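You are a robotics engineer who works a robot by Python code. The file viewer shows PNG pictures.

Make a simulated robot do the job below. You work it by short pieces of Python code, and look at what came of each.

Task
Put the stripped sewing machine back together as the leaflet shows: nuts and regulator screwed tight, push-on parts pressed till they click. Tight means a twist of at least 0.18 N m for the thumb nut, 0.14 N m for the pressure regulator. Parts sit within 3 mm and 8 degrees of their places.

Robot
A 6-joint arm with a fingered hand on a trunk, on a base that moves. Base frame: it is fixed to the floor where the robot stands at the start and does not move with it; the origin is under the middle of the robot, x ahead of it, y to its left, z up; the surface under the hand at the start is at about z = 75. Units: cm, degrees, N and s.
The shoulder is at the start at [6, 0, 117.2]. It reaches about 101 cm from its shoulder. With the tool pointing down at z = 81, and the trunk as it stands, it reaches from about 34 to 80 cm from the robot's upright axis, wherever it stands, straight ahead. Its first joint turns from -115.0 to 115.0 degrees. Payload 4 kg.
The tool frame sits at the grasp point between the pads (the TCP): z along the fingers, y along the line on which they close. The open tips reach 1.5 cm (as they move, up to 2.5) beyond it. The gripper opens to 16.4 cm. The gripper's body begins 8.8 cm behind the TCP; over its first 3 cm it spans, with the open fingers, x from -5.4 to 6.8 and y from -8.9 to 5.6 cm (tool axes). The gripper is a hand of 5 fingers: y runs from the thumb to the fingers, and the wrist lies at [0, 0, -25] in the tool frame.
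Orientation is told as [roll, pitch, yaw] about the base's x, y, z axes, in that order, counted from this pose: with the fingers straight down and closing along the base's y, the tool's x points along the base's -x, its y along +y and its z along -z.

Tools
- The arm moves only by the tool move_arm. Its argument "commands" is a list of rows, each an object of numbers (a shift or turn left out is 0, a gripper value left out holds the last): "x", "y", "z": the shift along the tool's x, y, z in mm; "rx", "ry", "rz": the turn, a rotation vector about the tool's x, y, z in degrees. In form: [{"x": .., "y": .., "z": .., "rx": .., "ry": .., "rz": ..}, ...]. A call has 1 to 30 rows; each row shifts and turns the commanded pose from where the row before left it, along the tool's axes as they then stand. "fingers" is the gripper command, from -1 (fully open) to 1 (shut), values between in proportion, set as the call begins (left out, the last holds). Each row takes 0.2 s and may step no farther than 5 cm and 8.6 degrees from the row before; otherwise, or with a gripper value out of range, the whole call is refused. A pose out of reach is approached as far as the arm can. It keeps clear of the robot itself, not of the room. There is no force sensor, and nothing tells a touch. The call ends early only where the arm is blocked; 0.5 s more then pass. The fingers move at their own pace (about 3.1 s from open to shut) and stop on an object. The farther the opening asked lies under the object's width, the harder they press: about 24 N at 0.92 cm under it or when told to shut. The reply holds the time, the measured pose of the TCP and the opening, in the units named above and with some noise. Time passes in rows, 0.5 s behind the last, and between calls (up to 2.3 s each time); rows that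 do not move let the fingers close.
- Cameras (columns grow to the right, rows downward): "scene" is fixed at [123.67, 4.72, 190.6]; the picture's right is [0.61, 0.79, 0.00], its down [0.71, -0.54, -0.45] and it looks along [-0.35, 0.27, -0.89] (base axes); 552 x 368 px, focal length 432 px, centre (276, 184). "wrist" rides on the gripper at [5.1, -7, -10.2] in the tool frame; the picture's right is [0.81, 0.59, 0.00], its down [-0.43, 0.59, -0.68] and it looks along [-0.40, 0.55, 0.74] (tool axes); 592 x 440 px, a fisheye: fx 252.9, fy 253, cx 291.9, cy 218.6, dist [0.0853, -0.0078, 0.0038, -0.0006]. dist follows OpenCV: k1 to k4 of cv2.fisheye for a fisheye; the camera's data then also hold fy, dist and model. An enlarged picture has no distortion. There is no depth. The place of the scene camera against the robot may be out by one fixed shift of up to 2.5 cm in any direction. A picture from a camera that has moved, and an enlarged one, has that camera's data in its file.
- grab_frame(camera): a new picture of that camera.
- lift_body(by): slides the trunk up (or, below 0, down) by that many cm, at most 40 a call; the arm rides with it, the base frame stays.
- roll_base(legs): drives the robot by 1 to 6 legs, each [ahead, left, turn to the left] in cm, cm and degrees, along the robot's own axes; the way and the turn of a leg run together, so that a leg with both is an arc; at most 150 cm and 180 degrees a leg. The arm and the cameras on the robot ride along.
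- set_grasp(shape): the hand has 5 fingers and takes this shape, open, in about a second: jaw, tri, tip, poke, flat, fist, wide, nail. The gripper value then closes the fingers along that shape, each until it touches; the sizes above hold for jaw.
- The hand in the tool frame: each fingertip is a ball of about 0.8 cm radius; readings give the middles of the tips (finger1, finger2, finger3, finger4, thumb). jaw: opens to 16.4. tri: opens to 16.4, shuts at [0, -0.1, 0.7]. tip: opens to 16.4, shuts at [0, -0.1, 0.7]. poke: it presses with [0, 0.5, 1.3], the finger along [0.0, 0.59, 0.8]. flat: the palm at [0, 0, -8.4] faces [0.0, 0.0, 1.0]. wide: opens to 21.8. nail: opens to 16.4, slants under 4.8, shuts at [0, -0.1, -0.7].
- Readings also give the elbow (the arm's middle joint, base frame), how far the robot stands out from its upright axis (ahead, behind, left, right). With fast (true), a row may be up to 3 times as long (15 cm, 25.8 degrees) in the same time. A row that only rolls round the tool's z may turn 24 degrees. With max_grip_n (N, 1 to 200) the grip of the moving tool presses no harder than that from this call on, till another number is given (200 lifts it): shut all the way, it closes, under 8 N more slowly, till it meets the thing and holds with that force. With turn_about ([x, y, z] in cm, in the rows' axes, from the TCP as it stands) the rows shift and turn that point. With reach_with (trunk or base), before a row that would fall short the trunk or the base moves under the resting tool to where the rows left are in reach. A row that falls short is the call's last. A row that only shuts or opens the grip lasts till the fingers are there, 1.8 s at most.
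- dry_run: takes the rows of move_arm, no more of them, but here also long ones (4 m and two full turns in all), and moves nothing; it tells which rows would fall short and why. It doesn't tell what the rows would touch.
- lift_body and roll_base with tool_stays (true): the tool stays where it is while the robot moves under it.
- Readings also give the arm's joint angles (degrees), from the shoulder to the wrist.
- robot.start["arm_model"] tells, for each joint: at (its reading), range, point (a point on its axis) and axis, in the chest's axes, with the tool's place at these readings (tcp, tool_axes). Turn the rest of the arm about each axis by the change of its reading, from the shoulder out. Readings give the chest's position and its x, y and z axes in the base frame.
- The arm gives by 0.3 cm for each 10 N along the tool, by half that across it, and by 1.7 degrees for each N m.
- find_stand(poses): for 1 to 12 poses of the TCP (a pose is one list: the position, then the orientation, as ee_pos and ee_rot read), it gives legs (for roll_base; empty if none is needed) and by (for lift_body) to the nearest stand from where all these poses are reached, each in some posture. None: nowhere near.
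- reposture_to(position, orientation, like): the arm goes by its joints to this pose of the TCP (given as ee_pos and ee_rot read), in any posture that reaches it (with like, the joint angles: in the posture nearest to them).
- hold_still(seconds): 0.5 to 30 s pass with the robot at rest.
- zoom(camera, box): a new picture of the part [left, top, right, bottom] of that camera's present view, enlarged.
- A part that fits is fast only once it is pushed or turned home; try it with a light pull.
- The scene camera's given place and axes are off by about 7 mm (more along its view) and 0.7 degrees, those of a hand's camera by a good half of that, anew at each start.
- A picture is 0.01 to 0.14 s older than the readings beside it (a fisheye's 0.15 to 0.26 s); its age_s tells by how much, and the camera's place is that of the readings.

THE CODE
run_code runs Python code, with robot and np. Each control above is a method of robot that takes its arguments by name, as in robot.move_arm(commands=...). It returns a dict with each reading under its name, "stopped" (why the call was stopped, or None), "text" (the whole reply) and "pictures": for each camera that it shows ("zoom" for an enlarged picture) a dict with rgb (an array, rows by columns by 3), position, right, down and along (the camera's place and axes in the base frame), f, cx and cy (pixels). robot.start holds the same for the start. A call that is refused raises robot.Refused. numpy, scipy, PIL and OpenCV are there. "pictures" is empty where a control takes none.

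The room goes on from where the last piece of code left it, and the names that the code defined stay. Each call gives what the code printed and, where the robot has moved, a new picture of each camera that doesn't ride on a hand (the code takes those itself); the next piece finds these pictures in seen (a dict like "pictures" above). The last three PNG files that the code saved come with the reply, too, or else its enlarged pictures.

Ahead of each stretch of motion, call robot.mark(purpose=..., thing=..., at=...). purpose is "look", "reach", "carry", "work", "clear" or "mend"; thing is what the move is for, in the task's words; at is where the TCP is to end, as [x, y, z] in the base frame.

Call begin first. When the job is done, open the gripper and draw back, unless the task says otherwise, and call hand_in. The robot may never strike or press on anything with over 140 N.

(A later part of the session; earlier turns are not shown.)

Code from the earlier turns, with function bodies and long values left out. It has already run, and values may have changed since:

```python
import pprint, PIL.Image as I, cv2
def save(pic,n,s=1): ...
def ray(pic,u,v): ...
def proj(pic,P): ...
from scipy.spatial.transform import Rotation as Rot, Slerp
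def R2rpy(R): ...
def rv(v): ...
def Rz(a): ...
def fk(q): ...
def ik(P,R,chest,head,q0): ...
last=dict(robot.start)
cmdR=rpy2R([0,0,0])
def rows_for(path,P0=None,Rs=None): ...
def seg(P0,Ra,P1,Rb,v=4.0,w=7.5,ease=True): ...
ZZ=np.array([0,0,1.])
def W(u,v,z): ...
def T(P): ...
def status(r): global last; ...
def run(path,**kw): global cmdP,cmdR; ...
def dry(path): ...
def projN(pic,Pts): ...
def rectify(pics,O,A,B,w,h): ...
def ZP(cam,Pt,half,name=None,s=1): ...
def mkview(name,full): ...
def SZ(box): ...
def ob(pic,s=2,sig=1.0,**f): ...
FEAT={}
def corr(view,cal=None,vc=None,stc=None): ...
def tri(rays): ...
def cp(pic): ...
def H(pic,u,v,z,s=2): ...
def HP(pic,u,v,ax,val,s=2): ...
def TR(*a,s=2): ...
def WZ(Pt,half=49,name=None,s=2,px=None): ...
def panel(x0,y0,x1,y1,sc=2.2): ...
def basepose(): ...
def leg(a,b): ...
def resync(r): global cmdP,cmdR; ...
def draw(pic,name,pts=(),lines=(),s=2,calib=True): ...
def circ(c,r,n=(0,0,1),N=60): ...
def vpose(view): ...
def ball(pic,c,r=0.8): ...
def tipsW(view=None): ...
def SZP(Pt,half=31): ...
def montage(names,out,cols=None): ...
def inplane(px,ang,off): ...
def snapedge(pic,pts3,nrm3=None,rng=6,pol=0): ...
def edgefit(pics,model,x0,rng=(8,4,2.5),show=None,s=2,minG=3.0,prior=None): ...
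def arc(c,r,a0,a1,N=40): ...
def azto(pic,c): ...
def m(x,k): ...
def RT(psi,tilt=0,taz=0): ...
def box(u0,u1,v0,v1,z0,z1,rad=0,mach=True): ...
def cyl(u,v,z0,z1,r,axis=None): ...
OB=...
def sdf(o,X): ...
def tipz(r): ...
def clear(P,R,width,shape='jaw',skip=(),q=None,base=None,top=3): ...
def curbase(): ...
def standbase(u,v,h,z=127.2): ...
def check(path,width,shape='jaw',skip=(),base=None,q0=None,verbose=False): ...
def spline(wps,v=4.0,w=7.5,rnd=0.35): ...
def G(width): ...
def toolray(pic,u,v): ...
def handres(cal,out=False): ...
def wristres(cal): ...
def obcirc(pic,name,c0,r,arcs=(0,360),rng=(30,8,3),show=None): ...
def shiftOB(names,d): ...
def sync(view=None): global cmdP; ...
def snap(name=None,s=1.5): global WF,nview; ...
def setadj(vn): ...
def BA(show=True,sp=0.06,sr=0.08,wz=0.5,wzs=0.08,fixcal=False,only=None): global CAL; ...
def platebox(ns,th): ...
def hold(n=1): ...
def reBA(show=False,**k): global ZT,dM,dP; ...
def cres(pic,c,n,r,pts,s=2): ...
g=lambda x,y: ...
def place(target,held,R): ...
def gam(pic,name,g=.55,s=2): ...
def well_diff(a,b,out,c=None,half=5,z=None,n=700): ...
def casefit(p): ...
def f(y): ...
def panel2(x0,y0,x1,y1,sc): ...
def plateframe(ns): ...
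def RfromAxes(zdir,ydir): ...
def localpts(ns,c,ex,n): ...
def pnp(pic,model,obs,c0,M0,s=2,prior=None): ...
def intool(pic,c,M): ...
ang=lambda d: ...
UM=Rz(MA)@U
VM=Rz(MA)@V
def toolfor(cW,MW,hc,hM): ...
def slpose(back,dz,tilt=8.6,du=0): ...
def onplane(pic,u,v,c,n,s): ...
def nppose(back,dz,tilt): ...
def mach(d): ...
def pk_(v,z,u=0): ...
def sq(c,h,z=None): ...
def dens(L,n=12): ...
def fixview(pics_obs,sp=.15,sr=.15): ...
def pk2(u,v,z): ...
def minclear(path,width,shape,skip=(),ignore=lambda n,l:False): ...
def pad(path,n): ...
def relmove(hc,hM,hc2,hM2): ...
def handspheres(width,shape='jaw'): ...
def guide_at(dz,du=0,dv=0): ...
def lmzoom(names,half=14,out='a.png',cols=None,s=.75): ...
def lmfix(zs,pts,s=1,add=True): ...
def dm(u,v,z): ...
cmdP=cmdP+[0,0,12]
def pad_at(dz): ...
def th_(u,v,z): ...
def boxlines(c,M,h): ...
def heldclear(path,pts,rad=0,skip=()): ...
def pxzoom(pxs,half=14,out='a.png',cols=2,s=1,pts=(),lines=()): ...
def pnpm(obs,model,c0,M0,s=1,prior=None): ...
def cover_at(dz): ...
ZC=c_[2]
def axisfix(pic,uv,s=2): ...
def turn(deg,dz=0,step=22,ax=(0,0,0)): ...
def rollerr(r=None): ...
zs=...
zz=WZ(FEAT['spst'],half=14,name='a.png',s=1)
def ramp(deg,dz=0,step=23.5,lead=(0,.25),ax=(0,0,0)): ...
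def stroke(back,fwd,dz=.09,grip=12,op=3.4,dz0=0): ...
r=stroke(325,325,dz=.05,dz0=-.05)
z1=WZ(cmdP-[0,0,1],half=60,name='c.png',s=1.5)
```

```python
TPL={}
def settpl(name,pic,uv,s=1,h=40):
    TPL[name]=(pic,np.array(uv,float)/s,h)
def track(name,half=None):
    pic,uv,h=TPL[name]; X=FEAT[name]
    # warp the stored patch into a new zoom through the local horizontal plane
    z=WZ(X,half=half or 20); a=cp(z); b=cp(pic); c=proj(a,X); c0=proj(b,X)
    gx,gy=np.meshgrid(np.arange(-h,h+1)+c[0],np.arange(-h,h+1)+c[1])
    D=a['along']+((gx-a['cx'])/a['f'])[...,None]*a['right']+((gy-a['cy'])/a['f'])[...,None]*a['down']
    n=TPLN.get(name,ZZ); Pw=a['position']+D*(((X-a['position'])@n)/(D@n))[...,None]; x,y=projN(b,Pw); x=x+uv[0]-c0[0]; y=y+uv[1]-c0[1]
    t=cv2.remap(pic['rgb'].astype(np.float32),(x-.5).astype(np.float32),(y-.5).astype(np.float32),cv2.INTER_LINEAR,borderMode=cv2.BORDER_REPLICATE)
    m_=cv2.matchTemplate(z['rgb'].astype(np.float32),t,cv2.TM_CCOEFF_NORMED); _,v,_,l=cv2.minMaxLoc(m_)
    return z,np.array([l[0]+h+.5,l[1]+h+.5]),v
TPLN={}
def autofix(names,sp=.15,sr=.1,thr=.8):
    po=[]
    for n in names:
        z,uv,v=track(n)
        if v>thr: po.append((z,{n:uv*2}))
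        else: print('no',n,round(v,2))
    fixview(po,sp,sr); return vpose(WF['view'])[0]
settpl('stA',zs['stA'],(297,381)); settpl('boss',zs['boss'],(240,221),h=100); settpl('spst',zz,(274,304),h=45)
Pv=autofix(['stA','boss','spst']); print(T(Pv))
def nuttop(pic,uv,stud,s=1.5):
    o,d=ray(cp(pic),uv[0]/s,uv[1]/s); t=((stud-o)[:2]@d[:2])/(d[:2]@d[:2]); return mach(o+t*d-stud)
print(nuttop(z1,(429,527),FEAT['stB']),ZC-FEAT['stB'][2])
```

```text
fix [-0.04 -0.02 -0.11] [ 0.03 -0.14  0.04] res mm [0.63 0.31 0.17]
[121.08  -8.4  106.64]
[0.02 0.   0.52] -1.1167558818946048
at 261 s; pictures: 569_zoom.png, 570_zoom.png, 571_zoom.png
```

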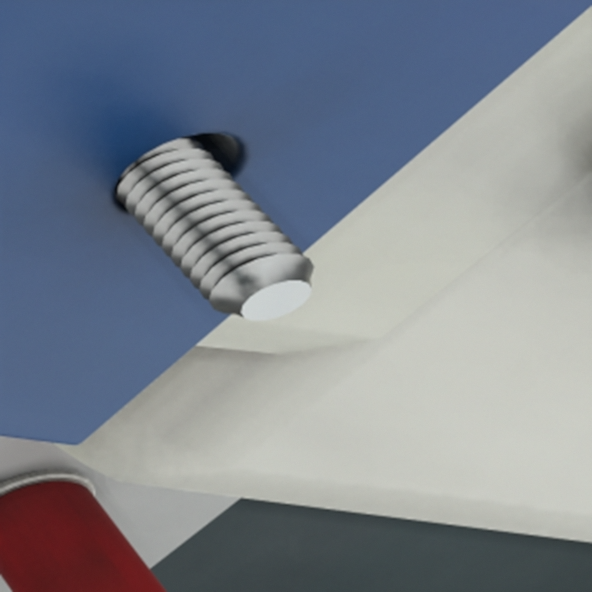

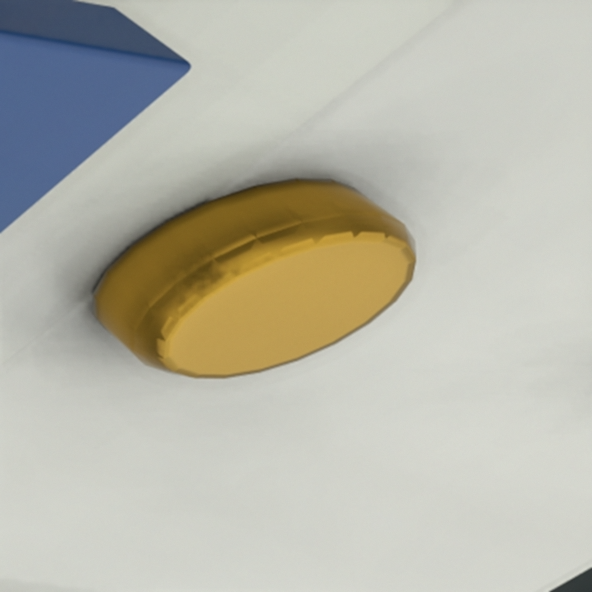

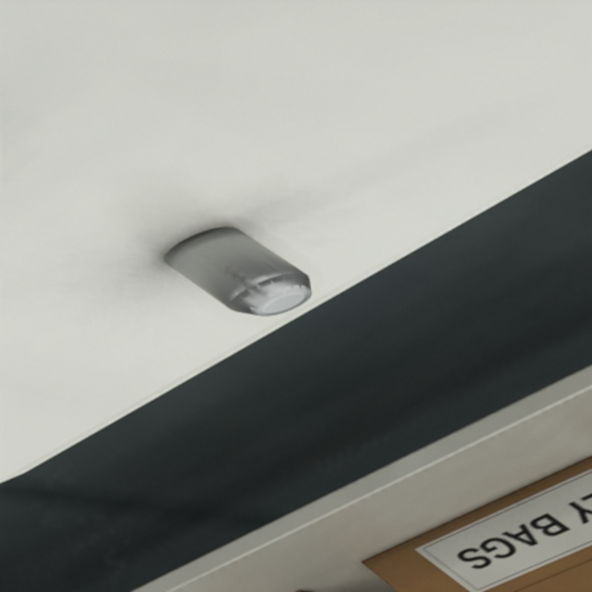

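```python
r=stroke(325,300,dz=.1,dz0=.05)
snap()
z1=WZ(cmdP-[0,0,1],half=60,name='c.png',s=1.5)
print(last['joint angles'])
```

```text
t 264.4 stop None T [121.31  -8.28 106.88] err(uvz) [0.15 0.19 0.09] rot [-0.2, 0.1, 33.7] rerr [-0.22 -0.03  0.1 ] w 3.34 q [-26.3, 44.2, 0.0, 68.1, 0.0, 67.5, -165.0]
t 268.6 stop None T [121.02  -8.43 106.62] err(uvz) [-0.14  0.04 -0.07] rot [0.1, -0.1, 93.4] rerr [ 0.09  0.11 -0.2 ] w 2.25 q [-26.2, 44.4, 0.0, 67.9, 0.0, 67.6, 135.3]
roll err 0.2 [[1.81, -0.63, 0.71], [1.11, 1.39, 0.65], [-1.0, 1.37, 0.62], [-1.79, -0.7, 0.63], [0.03, -1.91, 0.73]]
[-26.2, 44.4, 0.0, 67.9, 0.0, 67.6, 135.3]
at 269 s; pictures: scene, c.png
```

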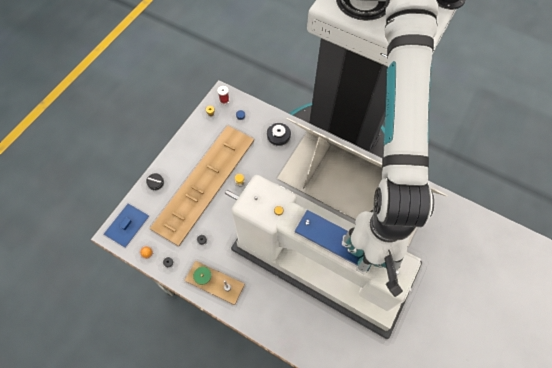

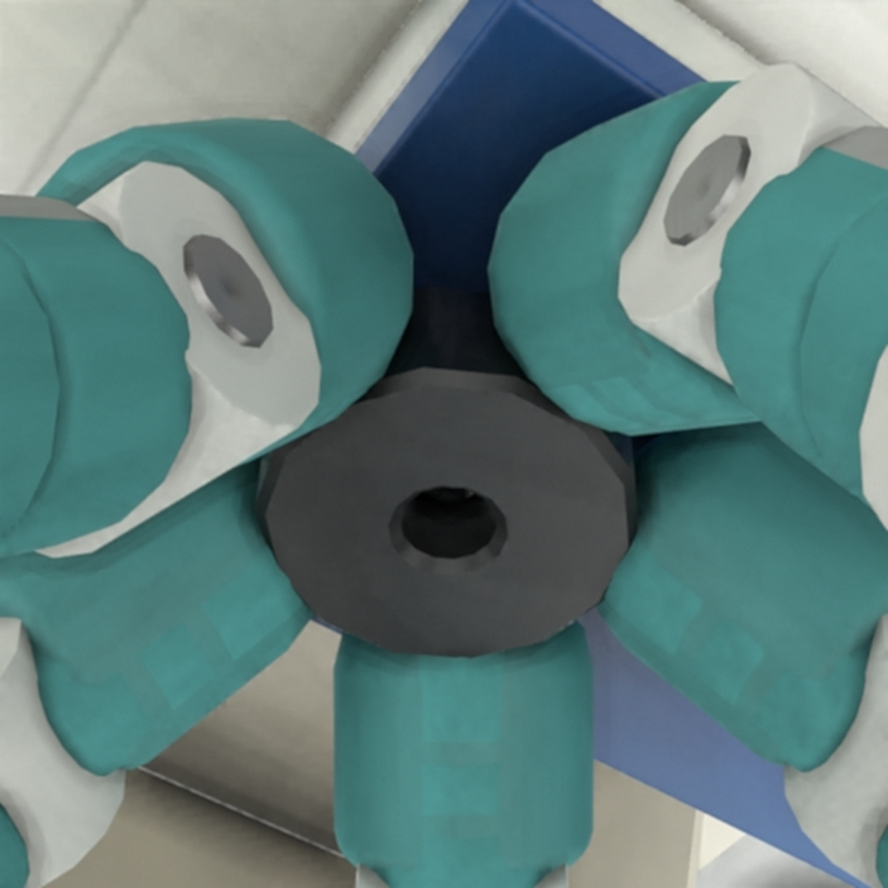

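```python
print(last['time'],last['joint angles'],last['width'])
Pv=autofix(['stA','boss','spst'],sr=.5); print(T(Pv)); print(nuttop(z1,(448,529),FEAT['stB']))
zprev=z1
r=run(ramp(30,0,step=10,lead=(.5,))); print('roll err',round(rollerr(),2),last['fingertips'])
r=robot.hold_still(seconds=.5); status(r)
snap()
z1=WZ(cmdP-[0,0,1],half=60,name='c.png',s=1.5)
```

```text
268.6 [-26.2, 44.4, 0.0, 67.9, 0.0, 67.6, 135.3] 2.25
no stA 0.56
no boss 0.6
fix [-0.   -0.05 -0.02] [-0.1  -0.16  0.34] res mm [0.02]
[121.07  -8.52 106.67]
[-0.13 -0.08  0.43]
t 269.8 stop None T [121.04  -8.39 106.62] err(uvz) [-0.12  0.08 -0.07] rot [-0.1, 0.2, 63.3] rerr [-0.22 -0.   -0.3 ] w 2.25 q [-26.3, 44.2, 0.0, 68.2, -0.1, 67.2, 165.4]
roll err 0.3 [[1.81, -0.63, 0.71], [1.11, 1.39, 0.65], [-1.12, 1.41, 0.58], [-1.79, -0.7, 0.63], [-0.02, -1.98, 0.68]]
t 270.3 stop None T [121.02  -8.39 106.63] err(uvz) [-0.15  0.08 -0.06] rot [-0.1, 0.3, 63.5] rerr [-0.31  0.04 -0.1 ] w 2.25 q [-26.3, 44.2, 0.0, 68.2, -0.2, 67.3, 165.3]
at 270 s; pictures: scene, c.png
```

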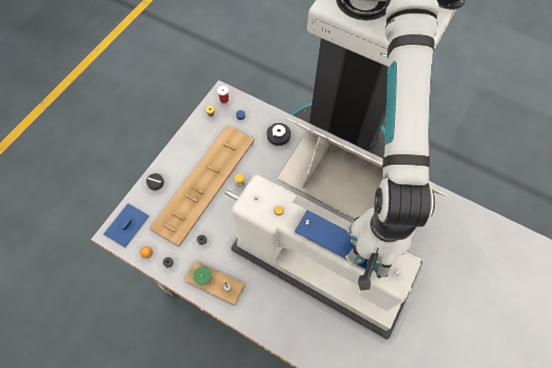

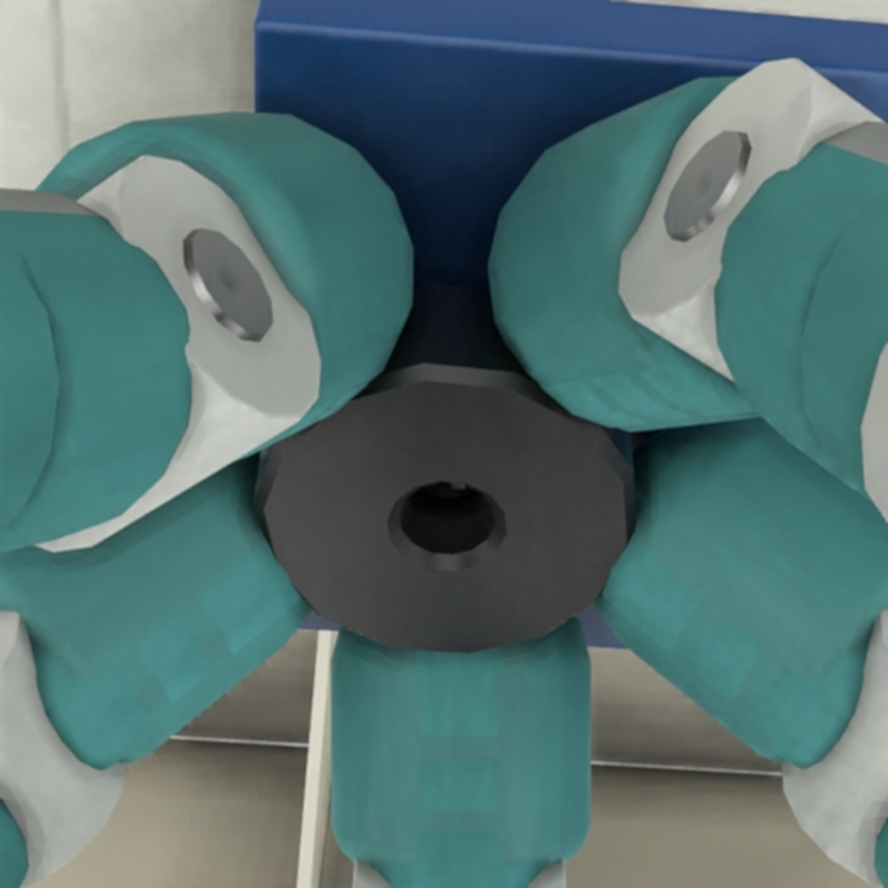

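```python
Pv=autofix(['stA','boss','spst']); print(T(Pv)); print(nuttop(z1,(447,525),FEAT['stB']))
save(z1,'c.png',.5)
```

```text
fix [-0.02  0.08 -0.06] [ 0.03 -0.08  0.  ] res mm [0.38 0.28 0.08]
[121.06  -8.36 106.59]
[-0.08 -0.    0.5 ]
at 270 s; pictures: c.png
```

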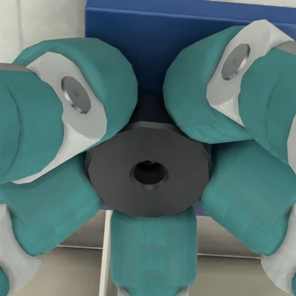

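```python
r=stroke(330,170,dz=.05,dz0=0)
snap(); za=WZ(cmdP-[0,0,1],half=45,name='t0.png',s=1)
if rollerr()>-.45:
    r=run(ramp(160,.04,lead=(.5,))); print('roll err',round(rollerr(),2),last['fingertips'])
snap(); zb=WZ(cmdP-[0,0,1],half=45,name='t1.png',s=1); montage(['t0.png','t1.png'],'c.png')
```

```text
t 274.2 stop None T [121.21  -8.29 106.77] err(uvz) [0.04 0.18 0.08] rot [0.1, 0.1, 33.5] rerr [ 0.03  0.14 -0.1 ] w 3.46 q [-26.3, 44.3, 0.0, 68.0, -0.1, 67.5, -164.8]
t 277.4 stop None T [121.32  -8.43 106.64] err(uvz) [ 0.16  0.04 -0.  ] rot [0.2, 0.0, -136.5] rerr [-0.14 -0.14 -0.1 ] w 2.24 q [-26.3, 44.4, 0.0, 68.1, -0.1, 67.3, 5.1]
roll err 0.1 [[1.79, -0.63, 0.76], [1.1, 1.59, 0.66], [-1.04, 1.6, 0.61], [-1.82, -0.55, 0.66], [0.01, -1.94, 0.66]]
t 279.3 stop None T [121.21  -8.34 106.54] err(uvz) [ 0.05  0.13 -0.06] rot [0.2, -0.1, 63.5] rerr [ 0.18  0.13 -0.1 ] w 2.28 q [-26.3, 44.6, 0.0, 67.8, 0.1, 67.6, 165.2]
roll err 0.1 [[1.79, -0.63, 0.76], [1.08, 1.43, 0.65], [-1.04, 1.6, 0.61], [-1.79, -0.64, 0.72], [0.01, -1.94, 0.66]]
at 279 s; pictures: scene, c.png
```

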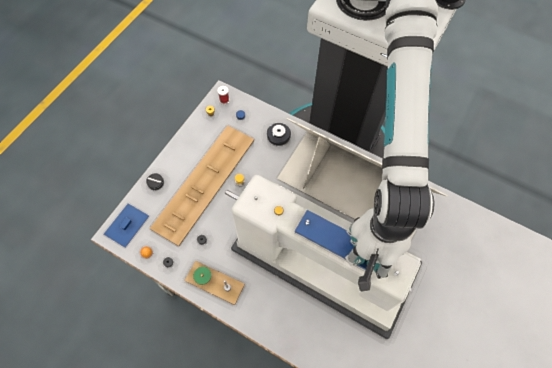

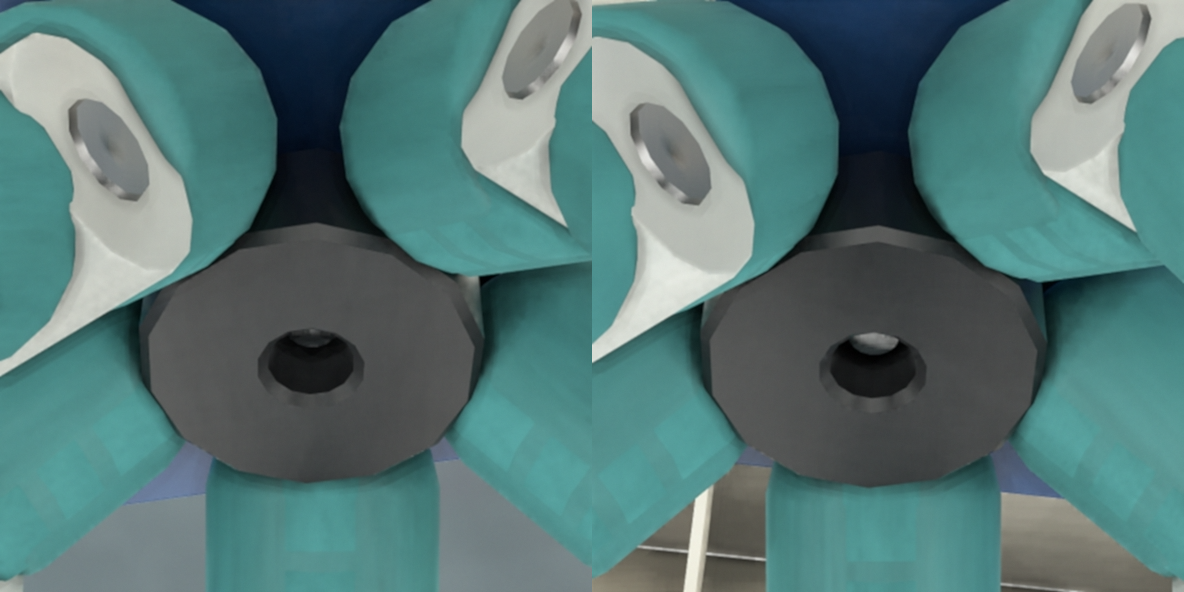

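```python
r=stroke(330,170,dz=.02,dz0=-.17)
snap(); za=WZ(cmdP-[0,0,1],half=45,name='t0.png',s=1)
if rollerr()>-.45:
    r=run(ramp(160,.02,lead=(.5,))); print('roll err',round(rollerr(),2),last['fingertips'])
snap(); zb=WZ(cmdP-[0,0,1],half=45,name='t1.png',s=1); montage(['t0.png','t1.png'],'c.png')
```

```text
t 283.3 stop None T [121.27  -8.34 106.8 ] err(uvz) [0.1  0.13 0.03] rot [0.0, -0.2, 33.6] rerr [ 0.11 -0.17  0.  ] w 3.51 q [-26.2, 44.3, 0.0, 68.0, 0.2, 67.5, -165.0]
t 286.3 stop None T [121.08  -8.39 106.68] err(uvz) [-0.08  0.08 -0.07] rot [-0.1, -0.3, -136.9] rerr [-0.13  0.29 -0.5 ] w 2.36 q [-26.4, 44.5, 0.0, 67.7, -0.3, 67.7, 5.7]
roll err 0.5 [[1.73, -0.5, 0.6], [1.12, 1.44, 0.61], [-1.16, 1.47, 0.71], [-1.81, -0.57, 0.67], [-0.07, -1.97, 0.63]]
t 288.3 stop None T [121.04  -8.03 106.78] err(uvz) [-0.12  0.44  0.05] rot [0.2, -0.1, 64.1] rerr [0.18 0.14 0.5 ] w 2.31 q [-26.2, 44.3, 0.0, 68.2, 0.1, 67.6, 164.4]
roll err -0.5 [[1.84, 0.32, 0.48], [0.63, 1.52, 0.55], [-0.75, 1.3, 0.53], [-1.8, -0.32, 0.59], [0.02, -2.22, 0.66]]
at 288 s; pictures: scene, c.png
```

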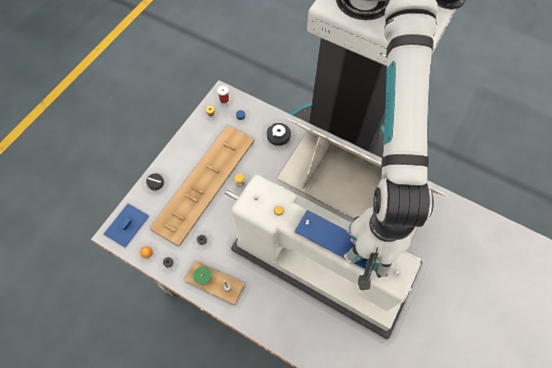

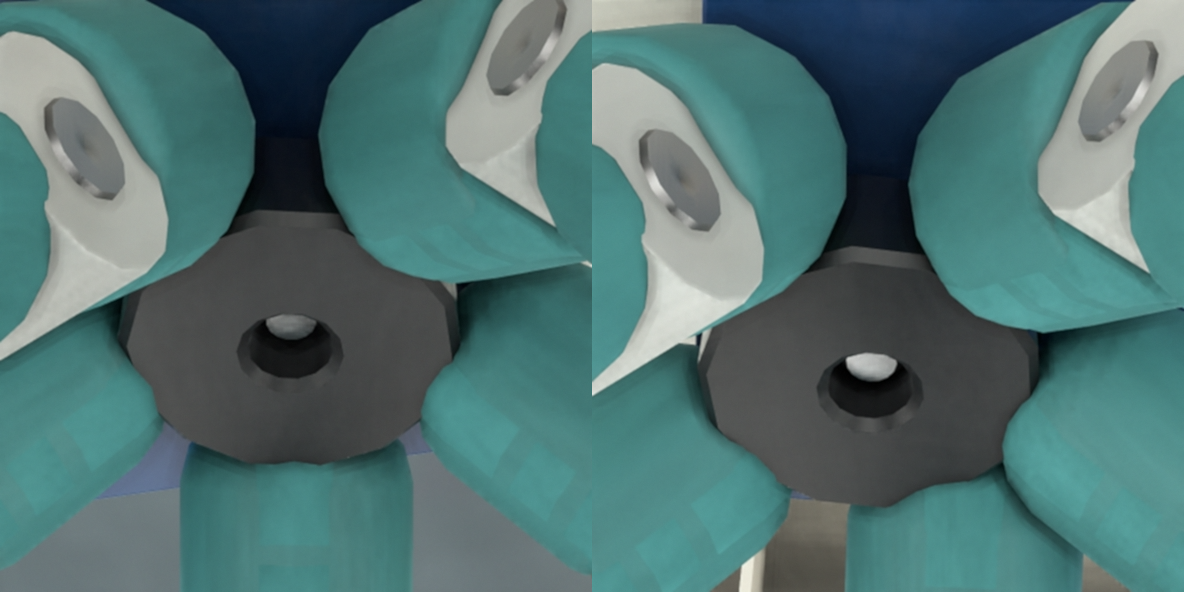

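```python
def yawof():
    R_=vpose(WF['view'])[1]; return np.degrees(Rot.from_matrix(cmdR.T@R_).as_rotvec())
r=robot.hold_still(seconds=.5); status(r); snap(); Pv=autofix(['stA','boss','spst'],sr=.5); y0=yawof(); print('loaded',y0,T(Pv))
robot.mark(purpose='clear',thing='thumb nut',at=[float(x) for x in cmdP+[0,0,3]])
r=run(hold(),fingers=G(4.2)); print(last['fingertips'])
snap(); Pv=autofix(['stA','boss','spst'],sr=.5); y1=yawof(); print('free',y1,T(Pv),'twist N m',(y1-y0)[2]/1.7)
z1=WZ(cmdP-[0,0,1],half=60,name='c.png',s=1.5)
```

```text
t 288.8 stop None T [121.01  -8.09 106.66] err(uvz) [-0.15  0.39 -0.07] rot [0.3, -0.2, 63.6] rerr [0.31 0.18 0.  ] w 2.29 q [-26.3, 44.4, 0.0, 68.0, 0.1, 67.8, 165.0]
fix [0.   0.   0.02] [ 0.12 -0.27  0.13] res mm [0.19 0.38 0.14]
loaded [-0.14 -0.4  -0.14] [121.02  -8.14 106.7 ]
t 290.4 stop None T [121.28  -8.23 106.77] err(uvz) [0.11 0.24 0.04] rot [0.2, 0.0, 63.5] rerr [ 0.09  0.18 -0.1 ] w 4.35 q [-26.3, 44.5, 0.0, 67.8, 0.1, 67.8, 165.1]
[[2.64, -0.82, 0.68], [1.68, 2.33, 0.62], [-1.74, 2.39, 0.71], [-2.75, -0.88, 0.63], [-0.07, -2.97, 0.58]]
fix [-0.1  -0.03  0.05] [ 0.15 -0.31 -0.01] res mm [0.22 0.26 0.08]
free [-0.02 -0.34  0.09] [121.16  -8.37 106.78] twist N m 0.1343800060484916
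at 290 s; pictures: scene, c.png
```

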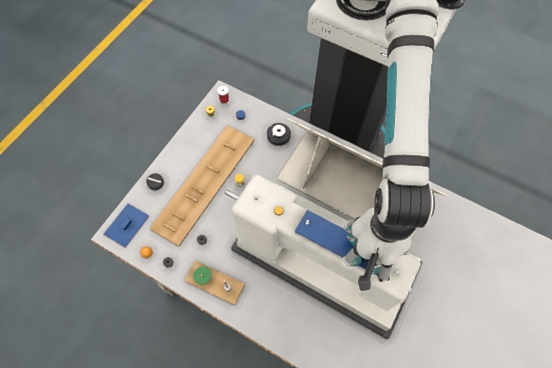

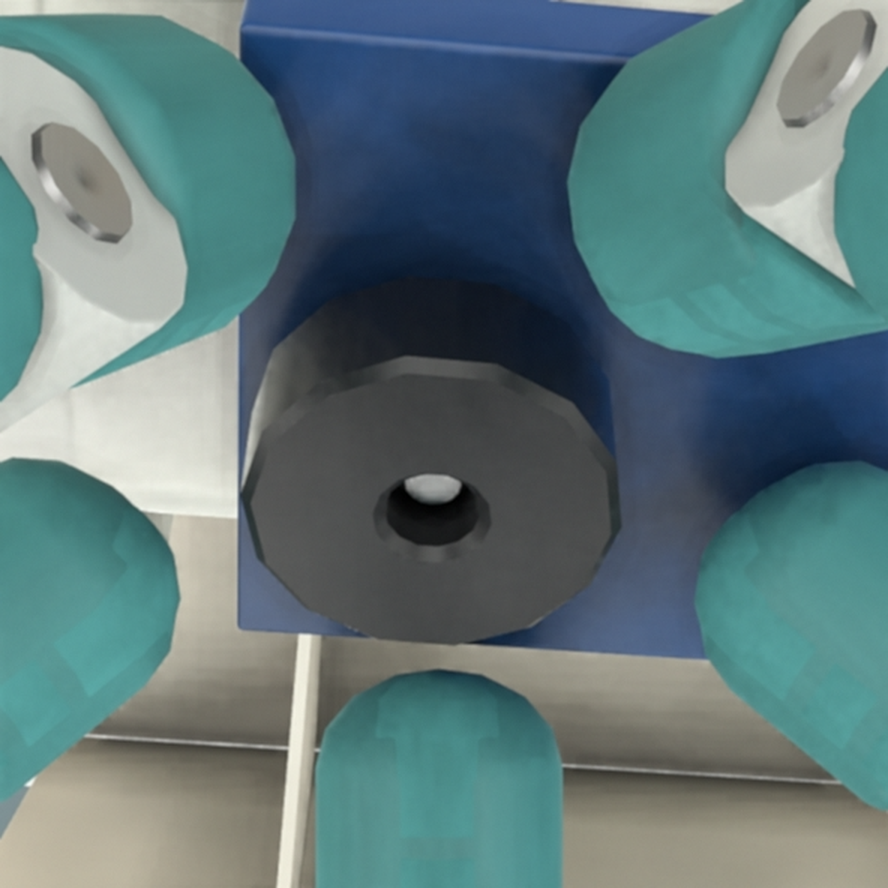

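```python
def phase(pic,c,pts,s=1.5,n=14):
    a=np.array([ang(onplane(pic,u,v,c,ZZ,s)-onplane(pic,*pts[0],c,ZZ,s)) for u,v in pts[1:]]); per=360/n
    return np.degrees(np.angle(np.exp(1j*np.radians(a*n)).mean()))/n
print(nuttop(z1,(432,517),FEAT['stB']))
ntB=FEAT['stB']+[0,0,.38]
print('phase',phase(z1,ntB,[(432,517),(411,374),(494,383),(564,418)]))
robot.mark(purpose='work',thing='thumb nut',at=[float(x) for x in cmdP])
r=run(ramp(-65,.06,lead=(.5,)))
r=run(ramp(65,0,step=12,lead=(.002,.002,.3)),fingers=1,max_grip_n=200); print('roll err',round(rollerr(),2),last['fingertips'])
snap(); Pv=autofix(['stA','boss','spst'],sr=1); y0=yawof(); print('loaded',y0,T(Pv))
z1=WZ(cmdP-[0,0,1],half=60,name='c.png',s=1.5)
```

```text
[0.02 0.   0.44]
phase -1.2135518978773352
t 291.7 stop None T [121.18  -8.22 106.74] err(uvz) [0.02 0.25 0.07] rot [0.0, -0.3, 128.8] rerr [0.23 0.19 0.2 ] w 4.35 q [-26.2, 44.7, 0.0, 67.5, 0.1, 68.1, 99.9]
t 294.8 stop None T [121.01  -8.55 106.53] err(uvz) [-0.15 -0.08 -0.14] rot [-0.1, 0.0, 64.1] rerr [-0.04 -0.09  0.5 ] w 2.23 q [-26.2, 44.2, 0.0, 68.4, 0.1, 67.1, 164.4]
roll err -0.5 [[1.14, -1.28, 0.36], [1.43, 0.51, 0.33], [-0.12, 1.73, 0.62], [-1.92, 0.61, 0.41], [-0.02, -1.76, 0.57]]
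fix [ 0.1   0.03 -0.01] [ 0.14 -0.16  0.38] res mm [0.09 0.35 0.21]
loaded [ 0.1  -0.21 -0.92] [121.15  -8.53 106.5 ]
at 295 s; pictures: scene, c.png
```

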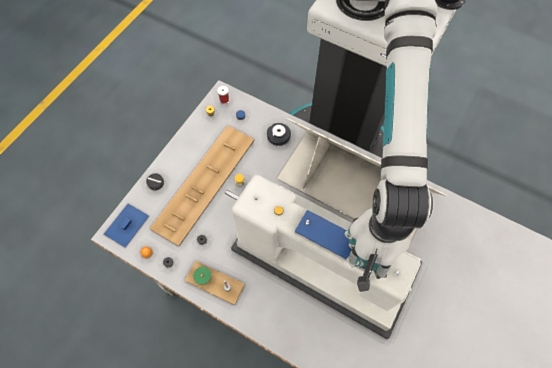

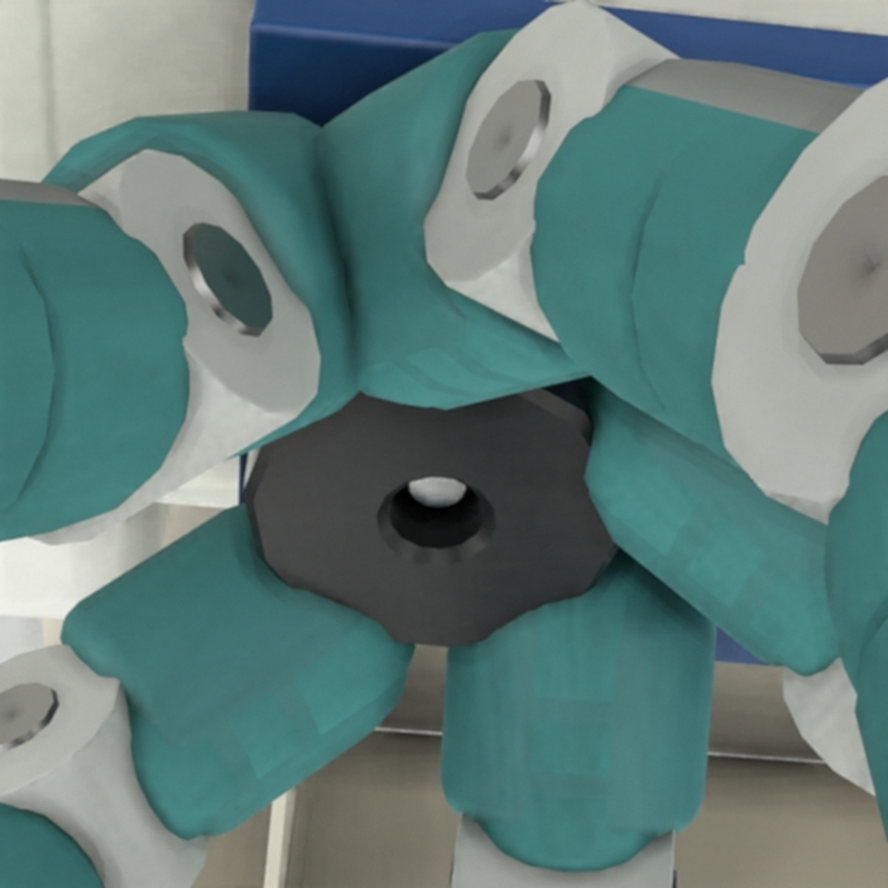

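```python
robot.mark(purpose='clear',thing='thumb nut',at=[float(x) for x in cmdP+[0,0,3]])
r=run(hold(),fingers=G(4.2)); print(last['fingertips'])
snap(); Pv=autofix(['stA','boss','spst'],sr=.5); y1=yawof(); print('free',y1,T(Pv),'twist N m',(y1-y0)[2]/1.7)
z1=WZ(cmdP-[0,0,1],half=60,name='c.png',s=1.5)
```

```text
t 296.3 stop None T [121.19  -8.29 106.74] err(uvz) [0.03 0.19 0.07] rot [0.0, -0.1, 63.6] rerr [ 0.09 -0.04  0.  ] w 4.26 q [-26.3, 44.4, 0.0, 68.0, 0.0, 67.4, 165.0]
[[2.82, -0.85, 0.74], [1.66, 2.38, 0.59], [-1.73, 2.34, 0.64], [-2.79, -0.82, 0.67], [-0.03, -2.99, 0.63]]
fix [-0.03 -0.03  0.02] [ 0.07 -0.28  0.09] res mm [0.17 0.31 0.11]
free [ 0.16 -0.23 -0.07] [121.09  -8.35 106.69] twist N m 0.4955594563284062
at 296 s; pictures: scene, c.png
```

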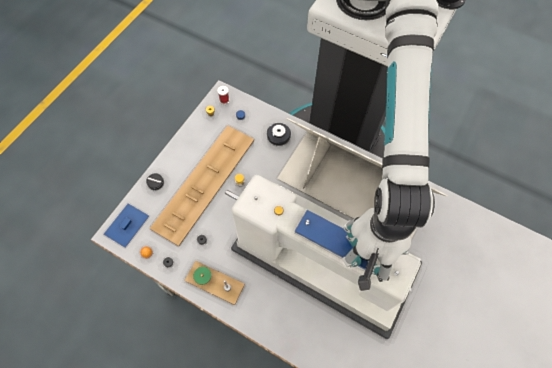

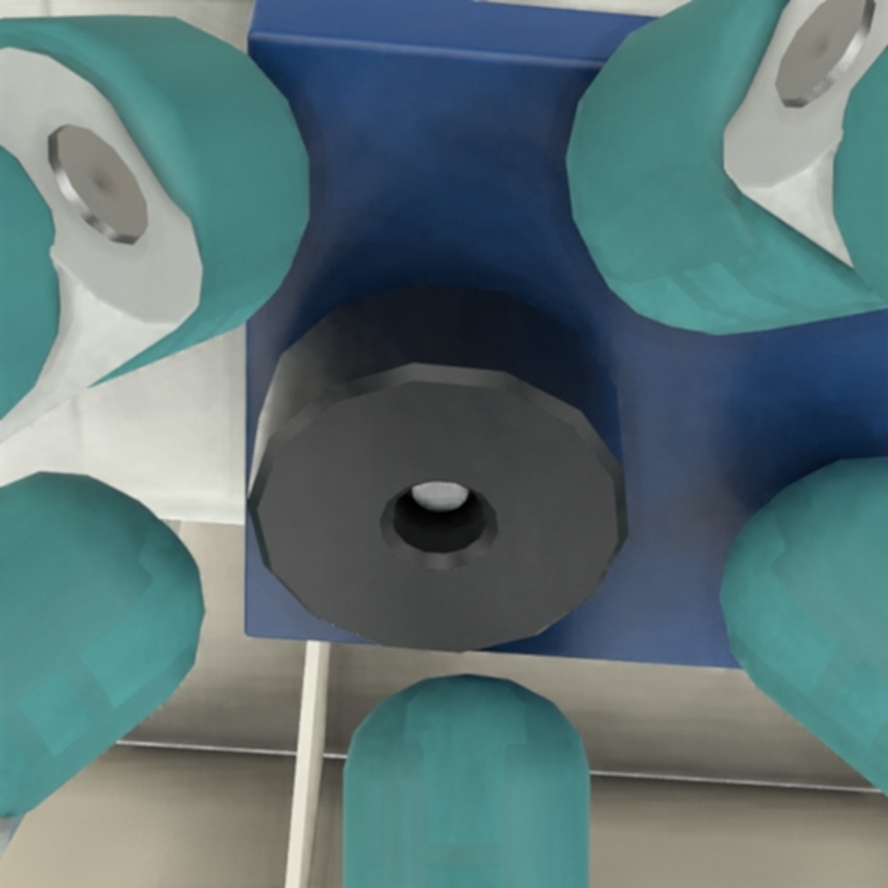

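```python
t=T(FEAT['stB']); OB['stB']=cyl(t[0],t[1],ZC,106.47,1.33)
o=OB['shaft']; OB['shaft']=('cyl',W(88.3,-8.75,97.15),np.c_[VM,ZZ,UM],2.45,.5)
Rn=RT(40); Pn=FEAT['nut2']+[0,0,.55]
wps=[(cmdP+[0,0,3.2],RT(-220)),(W(104,-11,111),RT(-130)),(W(84,-16,108),RT(-40)),(W(80.5,-17.2,94),RT(25)),(Pn+[0,0,2.8],Rn)]
path=spline(wps,v=4.6,w=20); check(path,4.3,'jaw'); print(len(path))
print(clear(Pn,Rn,4.3,'jaw',skip=('table','p_nut2'),top=3))
rows=rows_for(path); print(max(np.hypot(r_['rx'],r_['ry']) for r_ in rows))
try: print(robot.dry_run(commands=rows)['text'][:600])
except Exception as e: print(e)
```

```text
ikerr 0.00 q end [   9.   74.    0.   56.   -0.   51. -138.] j6 [51. 70.] maxstep 24.0 [(1.5, 'stB', 'nail'), (2.1, 'p_nut2', 'nail'), (2.2, 'cover', 'nail'), (2.7, 'stA', 'nail')]
17
[(1.2, 'p_rack', 'f1'), (1.9, 'p_felt', 'f4'), (3.3, 'plate', 'f3')]
0.0
every row is in reach
fingertips at the last pose, as now bent (base frame): [[78.6, 14.7, 79.1], [81.2, 17.0, 79.2], [84.1, 15.4, 79.1], [83.6, 12.1, 79.1], [80.1, 11.6, 79.2]]
at 296 s; pictures: scene
```

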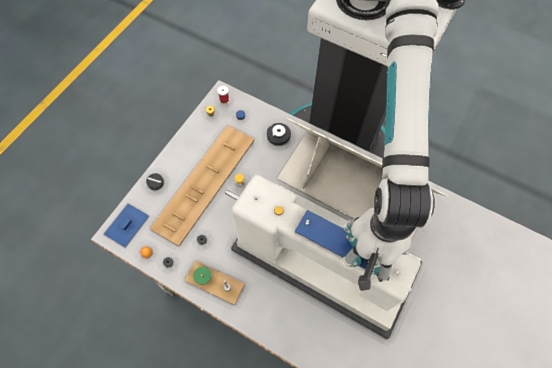

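```python
def tail(path,n=2):
    P_,R_=path[-1]; return list(path[:-1])+[(P_+(path[-2][0]-P_)*f if len(path)>1 else P_,R_) for f in (.12,.02,0)[-n-1:]]
robot.mark(purpose='reach',thing='thumb nut',at=[float(x) for x in Pn])
r=run(tail(path))
snap('a.png',1.5)
z1=WZ(FEAT['nut2'],half=45); draw(z1,'b.png',pts=['nut2'],s=1.5)
```

```text
Traceback (most recent call last):
  File "code205", line 4, in <module>
    r=run(tail(path))
  File "code6", line 12, in run
    r=robot.move_arm(commands=rows,**kw); cmdP,cmdR=ch[-1][0].copy(),ch[-1][1].copy(); status(r)
Refused: row 2 steps farther than a row can; nothing moved
at 296 s; pictures: scene
```

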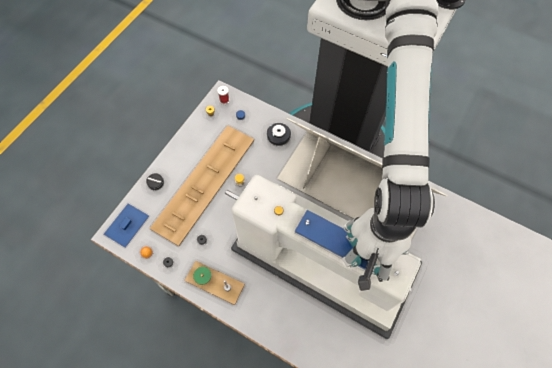

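```python
path=spline(wps,v=4.2,w=16); print(len(path),minclear(path,4.3,'jaw'))
r=run(tail(path),fast=True)
snap('a.png',1.5)
z1=WZ(FEAT['nut2'],half=45); draw(z1,'b.png',pts=['nut2'],s=1.5)
```

```text
21 (1.4, 'stB', 'tip4')
t 301.9 stop None T [ 80.89 -16.94  79.76] err(uvz) [-0.12  0.25  0.03] rot [0.1, 0.1, -28.4] rerr [ 0.14  0.04 -0.  ] w 4.26 q [9.1, 72.7, 0.0, 57.3, 0.1, 50.0, -138.4]
at 302 s; pictures: scene, a.png, b.png
```

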